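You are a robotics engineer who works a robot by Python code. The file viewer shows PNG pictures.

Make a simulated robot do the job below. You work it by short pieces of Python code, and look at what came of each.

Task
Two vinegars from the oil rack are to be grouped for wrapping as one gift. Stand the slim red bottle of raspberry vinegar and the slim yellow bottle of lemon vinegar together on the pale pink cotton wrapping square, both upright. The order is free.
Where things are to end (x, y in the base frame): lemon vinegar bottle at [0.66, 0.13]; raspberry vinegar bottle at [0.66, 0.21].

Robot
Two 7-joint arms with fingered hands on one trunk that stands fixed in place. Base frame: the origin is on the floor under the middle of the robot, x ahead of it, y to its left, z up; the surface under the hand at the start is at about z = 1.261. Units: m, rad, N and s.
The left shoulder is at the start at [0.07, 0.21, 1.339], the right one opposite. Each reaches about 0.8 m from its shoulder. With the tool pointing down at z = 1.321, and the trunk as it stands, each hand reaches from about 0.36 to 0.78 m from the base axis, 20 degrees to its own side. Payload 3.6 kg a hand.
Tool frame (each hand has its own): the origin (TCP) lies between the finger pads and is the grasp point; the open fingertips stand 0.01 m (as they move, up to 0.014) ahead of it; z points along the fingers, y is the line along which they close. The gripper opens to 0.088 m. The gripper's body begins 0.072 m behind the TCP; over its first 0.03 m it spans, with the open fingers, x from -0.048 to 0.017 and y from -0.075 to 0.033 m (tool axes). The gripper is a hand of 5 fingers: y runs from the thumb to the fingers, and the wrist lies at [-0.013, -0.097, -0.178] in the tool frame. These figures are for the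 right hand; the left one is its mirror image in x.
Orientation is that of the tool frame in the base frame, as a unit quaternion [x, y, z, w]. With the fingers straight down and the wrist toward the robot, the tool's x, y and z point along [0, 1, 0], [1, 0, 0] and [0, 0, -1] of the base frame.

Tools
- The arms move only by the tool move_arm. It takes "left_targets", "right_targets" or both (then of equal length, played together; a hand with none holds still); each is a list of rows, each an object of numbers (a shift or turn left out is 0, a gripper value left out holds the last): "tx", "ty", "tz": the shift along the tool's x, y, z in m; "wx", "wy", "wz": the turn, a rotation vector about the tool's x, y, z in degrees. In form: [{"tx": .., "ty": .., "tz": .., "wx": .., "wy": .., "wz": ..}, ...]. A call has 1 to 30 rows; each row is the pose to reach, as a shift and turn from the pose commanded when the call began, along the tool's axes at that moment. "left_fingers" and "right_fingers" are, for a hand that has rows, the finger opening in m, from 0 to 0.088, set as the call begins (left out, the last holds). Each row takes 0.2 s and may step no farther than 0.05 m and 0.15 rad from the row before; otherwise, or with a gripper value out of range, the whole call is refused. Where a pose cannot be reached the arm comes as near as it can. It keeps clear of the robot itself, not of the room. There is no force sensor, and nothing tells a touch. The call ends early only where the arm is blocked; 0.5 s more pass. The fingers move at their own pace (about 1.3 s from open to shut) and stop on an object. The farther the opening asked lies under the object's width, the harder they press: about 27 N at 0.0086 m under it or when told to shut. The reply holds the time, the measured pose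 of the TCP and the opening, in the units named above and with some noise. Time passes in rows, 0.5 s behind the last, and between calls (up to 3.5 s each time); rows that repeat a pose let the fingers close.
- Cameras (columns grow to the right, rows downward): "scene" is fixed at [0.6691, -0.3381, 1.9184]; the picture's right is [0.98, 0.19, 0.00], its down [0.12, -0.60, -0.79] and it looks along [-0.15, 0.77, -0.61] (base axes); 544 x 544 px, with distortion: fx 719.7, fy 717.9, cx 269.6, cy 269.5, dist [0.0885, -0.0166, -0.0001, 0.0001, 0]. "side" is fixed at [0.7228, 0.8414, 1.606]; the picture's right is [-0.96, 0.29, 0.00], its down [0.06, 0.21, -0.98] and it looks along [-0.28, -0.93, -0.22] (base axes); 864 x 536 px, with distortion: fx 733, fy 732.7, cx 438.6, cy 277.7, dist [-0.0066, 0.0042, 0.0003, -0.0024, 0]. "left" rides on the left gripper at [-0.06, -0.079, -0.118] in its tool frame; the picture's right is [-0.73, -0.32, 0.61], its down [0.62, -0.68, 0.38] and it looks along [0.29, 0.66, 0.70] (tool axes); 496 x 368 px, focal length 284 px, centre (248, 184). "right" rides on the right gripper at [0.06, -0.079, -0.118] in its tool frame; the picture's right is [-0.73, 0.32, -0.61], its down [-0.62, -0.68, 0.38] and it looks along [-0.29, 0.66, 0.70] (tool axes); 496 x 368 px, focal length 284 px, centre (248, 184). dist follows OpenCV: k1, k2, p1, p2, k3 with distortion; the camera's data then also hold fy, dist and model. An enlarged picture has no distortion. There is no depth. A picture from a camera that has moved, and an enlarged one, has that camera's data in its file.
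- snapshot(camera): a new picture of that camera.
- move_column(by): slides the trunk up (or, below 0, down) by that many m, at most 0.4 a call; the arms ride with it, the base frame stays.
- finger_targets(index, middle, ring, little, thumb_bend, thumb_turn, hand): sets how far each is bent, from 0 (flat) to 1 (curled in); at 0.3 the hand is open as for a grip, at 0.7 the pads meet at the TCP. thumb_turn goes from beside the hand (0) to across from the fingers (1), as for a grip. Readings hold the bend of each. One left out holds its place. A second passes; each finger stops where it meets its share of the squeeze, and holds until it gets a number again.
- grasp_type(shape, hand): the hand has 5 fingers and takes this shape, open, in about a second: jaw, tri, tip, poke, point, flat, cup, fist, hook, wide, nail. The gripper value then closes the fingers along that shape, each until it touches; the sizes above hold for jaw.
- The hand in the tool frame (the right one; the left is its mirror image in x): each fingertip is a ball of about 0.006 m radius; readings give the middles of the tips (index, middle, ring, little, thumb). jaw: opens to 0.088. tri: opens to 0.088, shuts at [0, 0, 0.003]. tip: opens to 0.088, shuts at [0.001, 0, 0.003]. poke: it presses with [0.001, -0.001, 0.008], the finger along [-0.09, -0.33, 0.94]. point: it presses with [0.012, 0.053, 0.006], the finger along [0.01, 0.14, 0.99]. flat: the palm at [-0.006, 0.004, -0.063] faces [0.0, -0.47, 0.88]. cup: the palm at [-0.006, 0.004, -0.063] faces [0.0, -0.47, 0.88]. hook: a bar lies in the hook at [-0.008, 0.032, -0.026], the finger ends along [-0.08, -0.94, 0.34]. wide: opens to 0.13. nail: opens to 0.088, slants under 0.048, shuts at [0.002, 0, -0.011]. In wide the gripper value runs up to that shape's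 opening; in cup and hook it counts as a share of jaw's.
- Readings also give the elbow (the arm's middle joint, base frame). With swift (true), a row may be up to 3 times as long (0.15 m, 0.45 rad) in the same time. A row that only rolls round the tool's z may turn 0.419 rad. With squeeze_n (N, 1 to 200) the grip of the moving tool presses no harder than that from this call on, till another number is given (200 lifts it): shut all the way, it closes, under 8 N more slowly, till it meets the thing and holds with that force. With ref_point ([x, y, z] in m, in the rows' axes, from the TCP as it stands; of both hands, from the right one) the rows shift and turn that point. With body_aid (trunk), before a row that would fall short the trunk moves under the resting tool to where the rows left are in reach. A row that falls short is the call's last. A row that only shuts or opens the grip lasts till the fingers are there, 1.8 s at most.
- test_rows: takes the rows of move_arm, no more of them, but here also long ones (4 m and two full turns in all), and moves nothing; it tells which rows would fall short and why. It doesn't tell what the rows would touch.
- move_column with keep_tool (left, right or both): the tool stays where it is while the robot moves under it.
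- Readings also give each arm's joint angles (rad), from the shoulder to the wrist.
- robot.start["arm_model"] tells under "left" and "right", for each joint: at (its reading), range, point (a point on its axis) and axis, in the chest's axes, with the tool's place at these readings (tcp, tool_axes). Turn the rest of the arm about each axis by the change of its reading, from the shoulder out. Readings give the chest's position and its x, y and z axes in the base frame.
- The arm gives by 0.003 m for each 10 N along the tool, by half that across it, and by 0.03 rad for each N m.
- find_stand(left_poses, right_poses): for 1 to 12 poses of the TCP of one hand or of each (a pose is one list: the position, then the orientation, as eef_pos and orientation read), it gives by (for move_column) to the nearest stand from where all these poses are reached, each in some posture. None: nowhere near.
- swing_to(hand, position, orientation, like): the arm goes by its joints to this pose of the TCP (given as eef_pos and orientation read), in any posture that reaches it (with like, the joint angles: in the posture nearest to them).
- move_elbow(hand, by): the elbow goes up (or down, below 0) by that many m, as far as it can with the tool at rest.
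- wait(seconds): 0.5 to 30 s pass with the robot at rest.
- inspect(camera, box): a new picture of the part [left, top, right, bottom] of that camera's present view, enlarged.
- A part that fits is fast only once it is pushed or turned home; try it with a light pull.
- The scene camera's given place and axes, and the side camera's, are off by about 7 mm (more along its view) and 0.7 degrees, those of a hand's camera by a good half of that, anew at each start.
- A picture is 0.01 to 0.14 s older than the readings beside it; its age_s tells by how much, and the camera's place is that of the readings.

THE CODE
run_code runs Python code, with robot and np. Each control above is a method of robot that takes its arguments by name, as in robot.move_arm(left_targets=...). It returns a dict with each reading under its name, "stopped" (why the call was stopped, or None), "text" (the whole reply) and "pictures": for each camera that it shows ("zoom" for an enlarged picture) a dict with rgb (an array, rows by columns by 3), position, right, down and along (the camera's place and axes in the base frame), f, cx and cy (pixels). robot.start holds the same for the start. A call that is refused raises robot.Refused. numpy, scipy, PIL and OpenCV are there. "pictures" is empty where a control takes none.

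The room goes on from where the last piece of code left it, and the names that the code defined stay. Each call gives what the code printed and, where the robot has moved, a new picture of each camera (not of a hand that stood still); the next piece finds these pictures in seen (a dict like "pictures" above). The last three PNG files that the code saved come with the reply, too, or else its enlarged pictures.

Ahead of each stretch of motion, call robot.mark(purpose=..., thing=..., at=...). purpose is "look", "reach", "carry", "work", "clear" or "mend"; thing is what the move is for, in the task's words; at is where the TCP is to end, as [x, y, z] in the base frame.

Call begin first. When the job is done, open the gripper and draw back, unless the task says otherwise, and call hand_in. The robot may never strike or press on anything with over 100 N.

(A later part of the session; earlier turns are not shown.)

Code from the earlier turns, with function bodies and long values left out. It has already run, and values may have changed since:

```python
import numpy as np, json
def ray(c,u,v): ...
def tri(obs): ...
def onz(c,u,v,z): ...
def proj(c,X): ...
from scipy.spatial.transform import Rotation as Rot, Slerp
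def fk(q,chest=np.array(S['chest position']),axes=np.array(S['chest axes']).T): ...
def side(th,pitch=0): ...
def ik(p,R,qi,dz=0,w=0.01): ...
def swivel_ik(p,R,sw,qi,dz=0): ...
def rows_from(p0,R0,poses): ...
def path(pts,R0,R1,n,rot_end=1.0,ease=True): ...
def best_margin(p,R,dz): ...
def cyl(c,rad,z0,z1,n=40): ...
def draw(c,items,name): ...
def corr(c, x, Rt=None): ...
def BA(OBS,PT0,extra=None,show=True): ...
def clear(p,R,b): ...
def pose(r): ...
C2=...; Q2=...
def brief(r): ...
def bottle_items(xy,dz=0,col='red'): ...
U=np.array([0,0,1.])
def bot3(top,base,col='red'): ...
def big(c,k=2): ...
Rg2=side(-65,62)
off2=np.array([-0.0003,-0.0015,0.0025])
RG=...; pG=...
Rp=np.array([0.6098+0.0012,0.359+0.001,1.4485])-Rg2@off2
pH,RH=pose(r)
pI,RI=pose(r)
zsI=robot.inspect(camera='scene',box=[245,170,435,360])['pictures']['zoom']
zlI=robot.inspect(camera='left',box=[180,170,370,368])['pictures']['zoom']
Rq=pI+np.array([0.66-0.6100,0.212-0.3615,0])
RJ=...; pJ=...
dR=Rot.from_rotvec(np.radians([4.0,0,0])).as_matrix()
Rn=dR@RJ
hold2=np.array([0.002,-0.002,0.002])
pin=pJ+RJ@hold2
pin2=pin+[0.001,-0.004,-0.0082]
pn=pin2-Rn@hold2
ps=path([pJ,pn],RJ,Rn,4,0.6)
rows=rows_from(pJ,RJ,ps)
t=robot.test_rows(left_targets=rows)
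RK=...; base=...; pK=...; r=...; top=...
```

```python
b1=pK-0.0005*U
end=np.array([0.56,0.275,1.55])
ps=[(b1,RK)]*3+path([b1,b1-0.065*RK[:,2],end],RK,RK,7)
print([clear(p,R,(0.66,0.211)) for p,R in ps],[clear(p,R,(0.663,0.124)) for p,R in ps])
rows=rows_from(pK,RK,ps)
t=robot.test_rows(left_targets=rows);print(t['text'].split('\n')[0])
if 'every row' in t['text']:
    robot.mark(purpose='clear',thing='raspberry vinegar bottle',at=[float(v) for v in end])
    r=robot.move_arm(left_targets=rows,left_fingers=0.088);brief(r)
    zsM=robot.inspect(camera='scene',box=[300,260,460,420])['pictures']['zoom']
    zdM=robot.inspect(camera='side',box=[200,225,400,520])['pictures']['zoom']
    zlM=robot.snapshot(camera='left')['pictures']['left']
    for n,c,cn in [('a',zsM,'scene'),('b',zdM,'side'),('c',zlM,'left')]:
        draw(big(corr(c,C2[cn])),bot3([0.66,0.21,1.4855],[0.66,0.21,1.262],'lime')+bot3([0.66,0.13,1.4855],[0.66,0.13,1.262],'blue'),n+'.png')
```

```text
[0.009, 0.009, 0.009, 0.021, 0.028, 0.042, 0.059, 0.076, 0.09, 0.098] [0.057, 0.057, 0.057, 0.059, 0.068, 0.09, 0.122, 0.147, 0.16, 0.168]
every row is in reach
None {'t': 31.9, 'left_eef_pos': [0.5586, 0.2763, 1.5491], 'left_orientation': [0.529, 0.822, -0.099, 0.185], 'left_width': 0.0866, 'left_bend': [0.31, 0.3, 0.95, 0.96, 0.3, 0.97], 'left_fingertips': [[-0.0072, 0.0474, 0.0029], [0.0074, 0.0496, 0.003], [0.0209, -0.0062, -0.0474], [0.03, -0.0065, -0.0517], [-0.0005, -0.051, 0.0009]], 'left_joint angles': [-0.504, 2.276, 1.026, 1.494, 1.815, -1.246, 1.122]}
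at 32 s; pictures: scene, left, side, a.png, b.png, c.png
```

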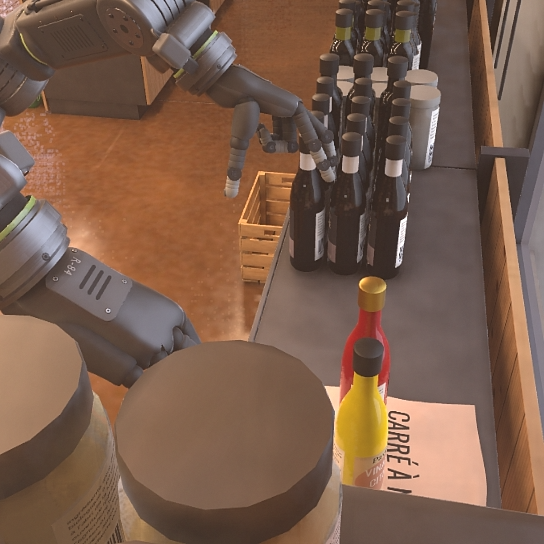

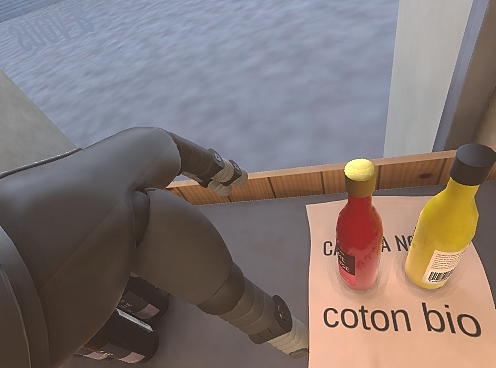

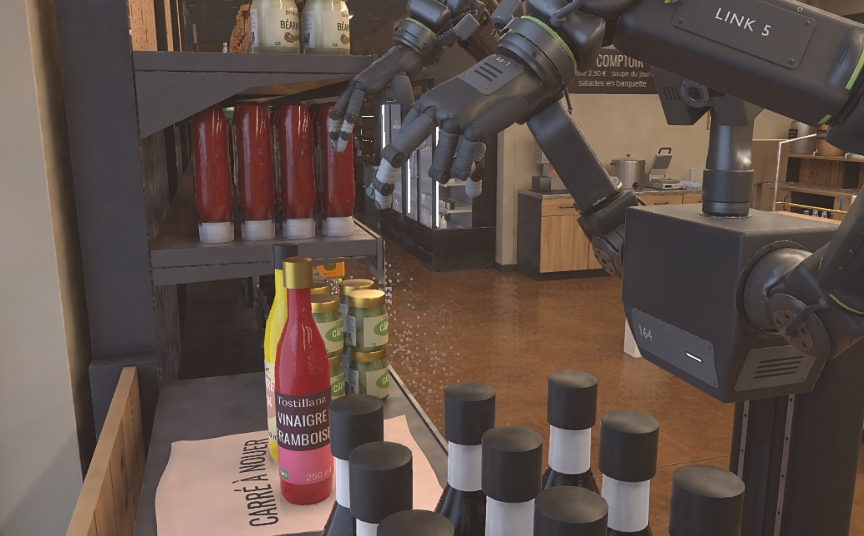

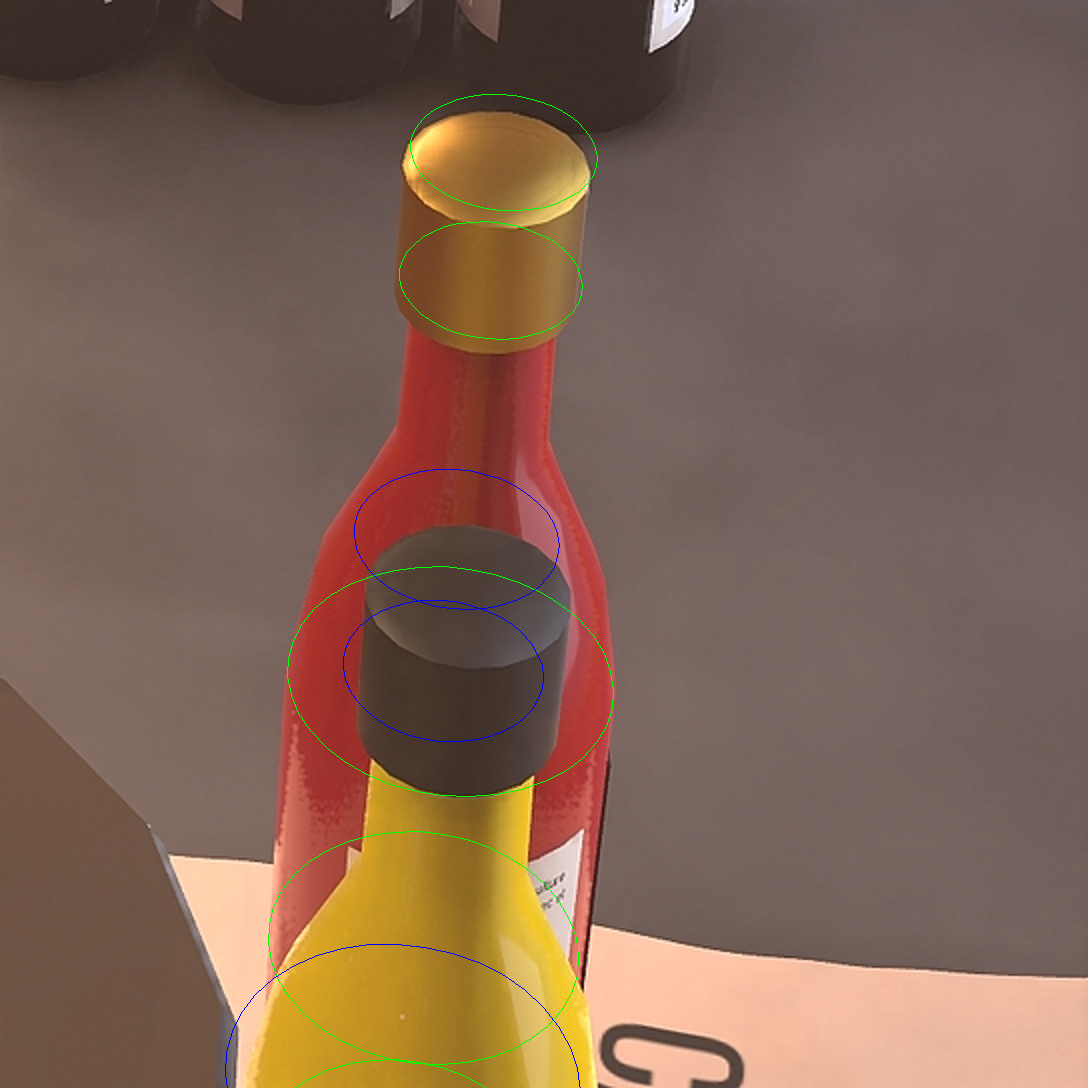

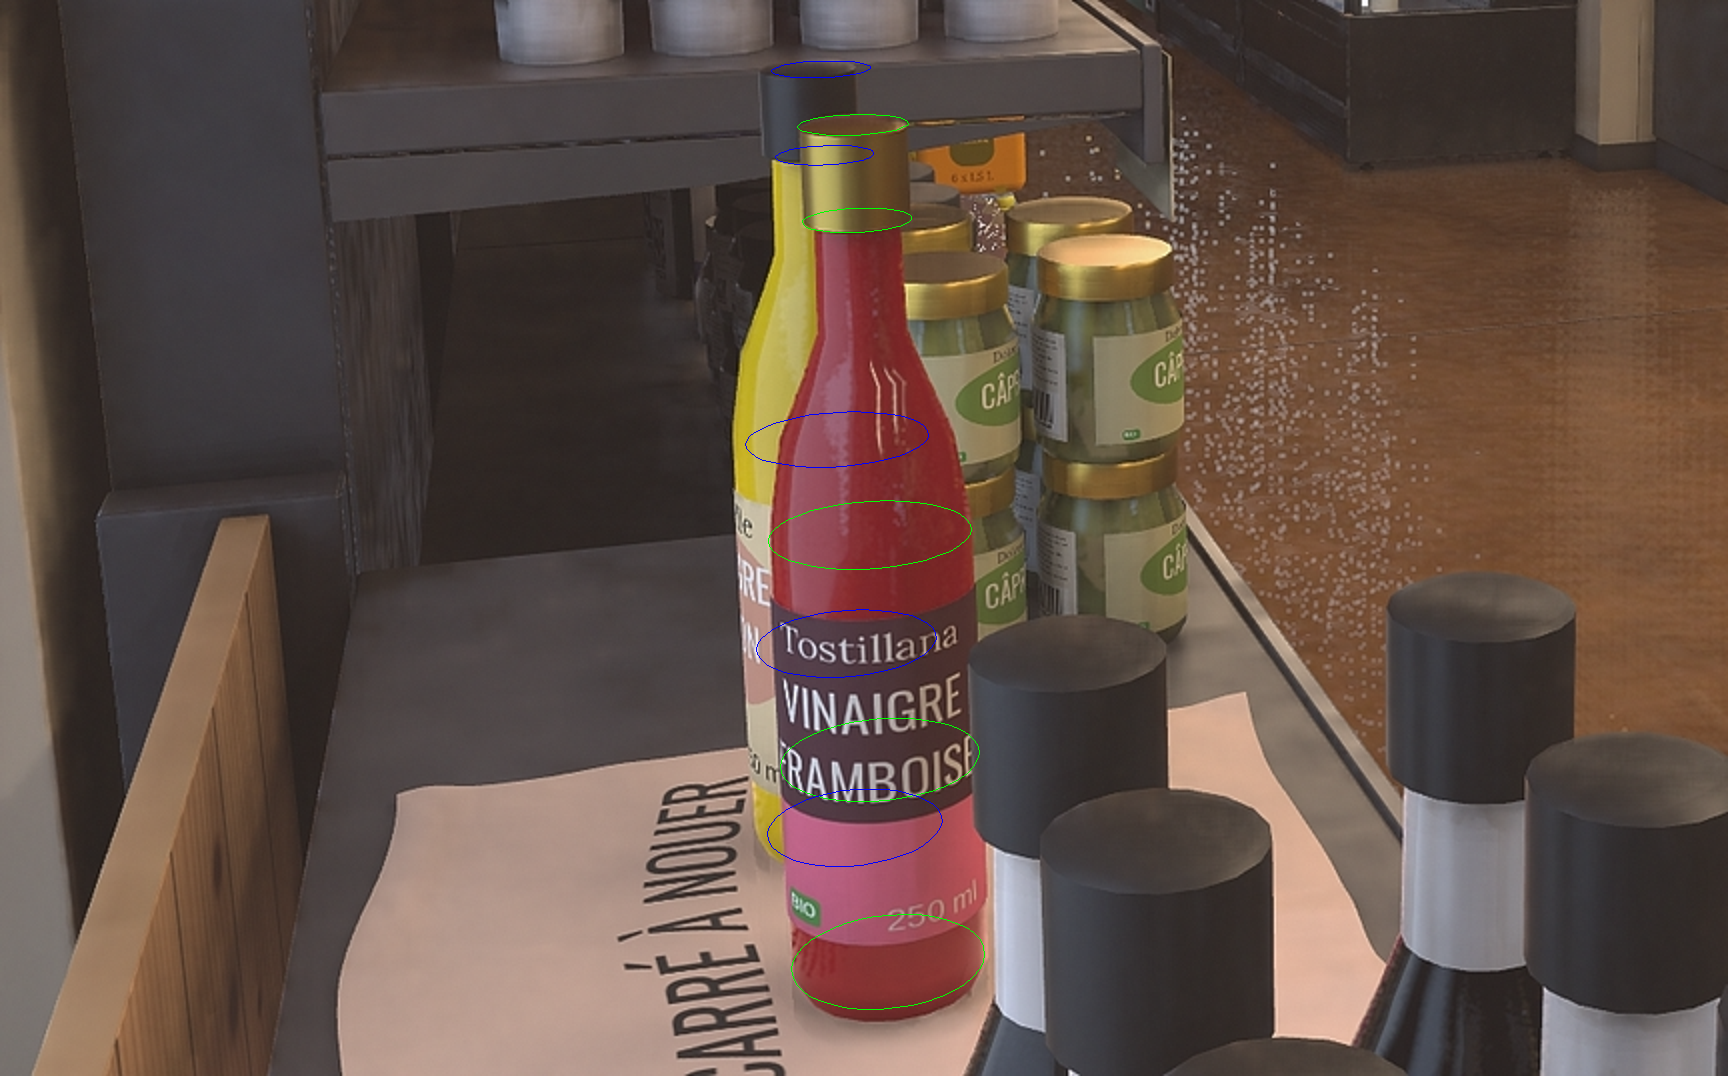

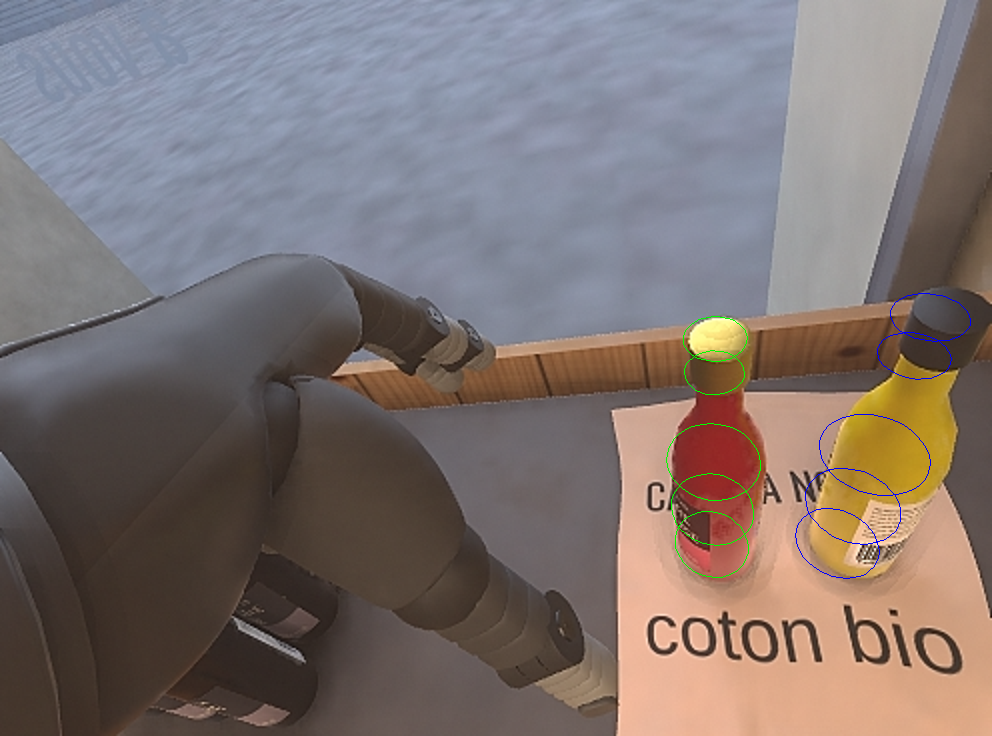

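```python
s_=big(corr(zsM,C2['scene']));d_=big(corr(zdM,C2['side']));l_=big(corr(zlM,C2['left']))
print('red',tri([(s_,496,169),(d_,853,125),(l_,718,337)]))
print('lemon',tri([(s_,468,596),(d_,808,69),(l_,954,311)]))
```

```text
red (array([0.66 , 0.208, 1.485]), [0.0011, 0.0001, 0.0011])
lemon (array([0.662, 0.121, 1.484]), [0.0003, 0.0003, 0.0002])
at 32 s; pictures: none, as the robot has not moved
```

Request:
hand_in()

```text
Handed in.
```

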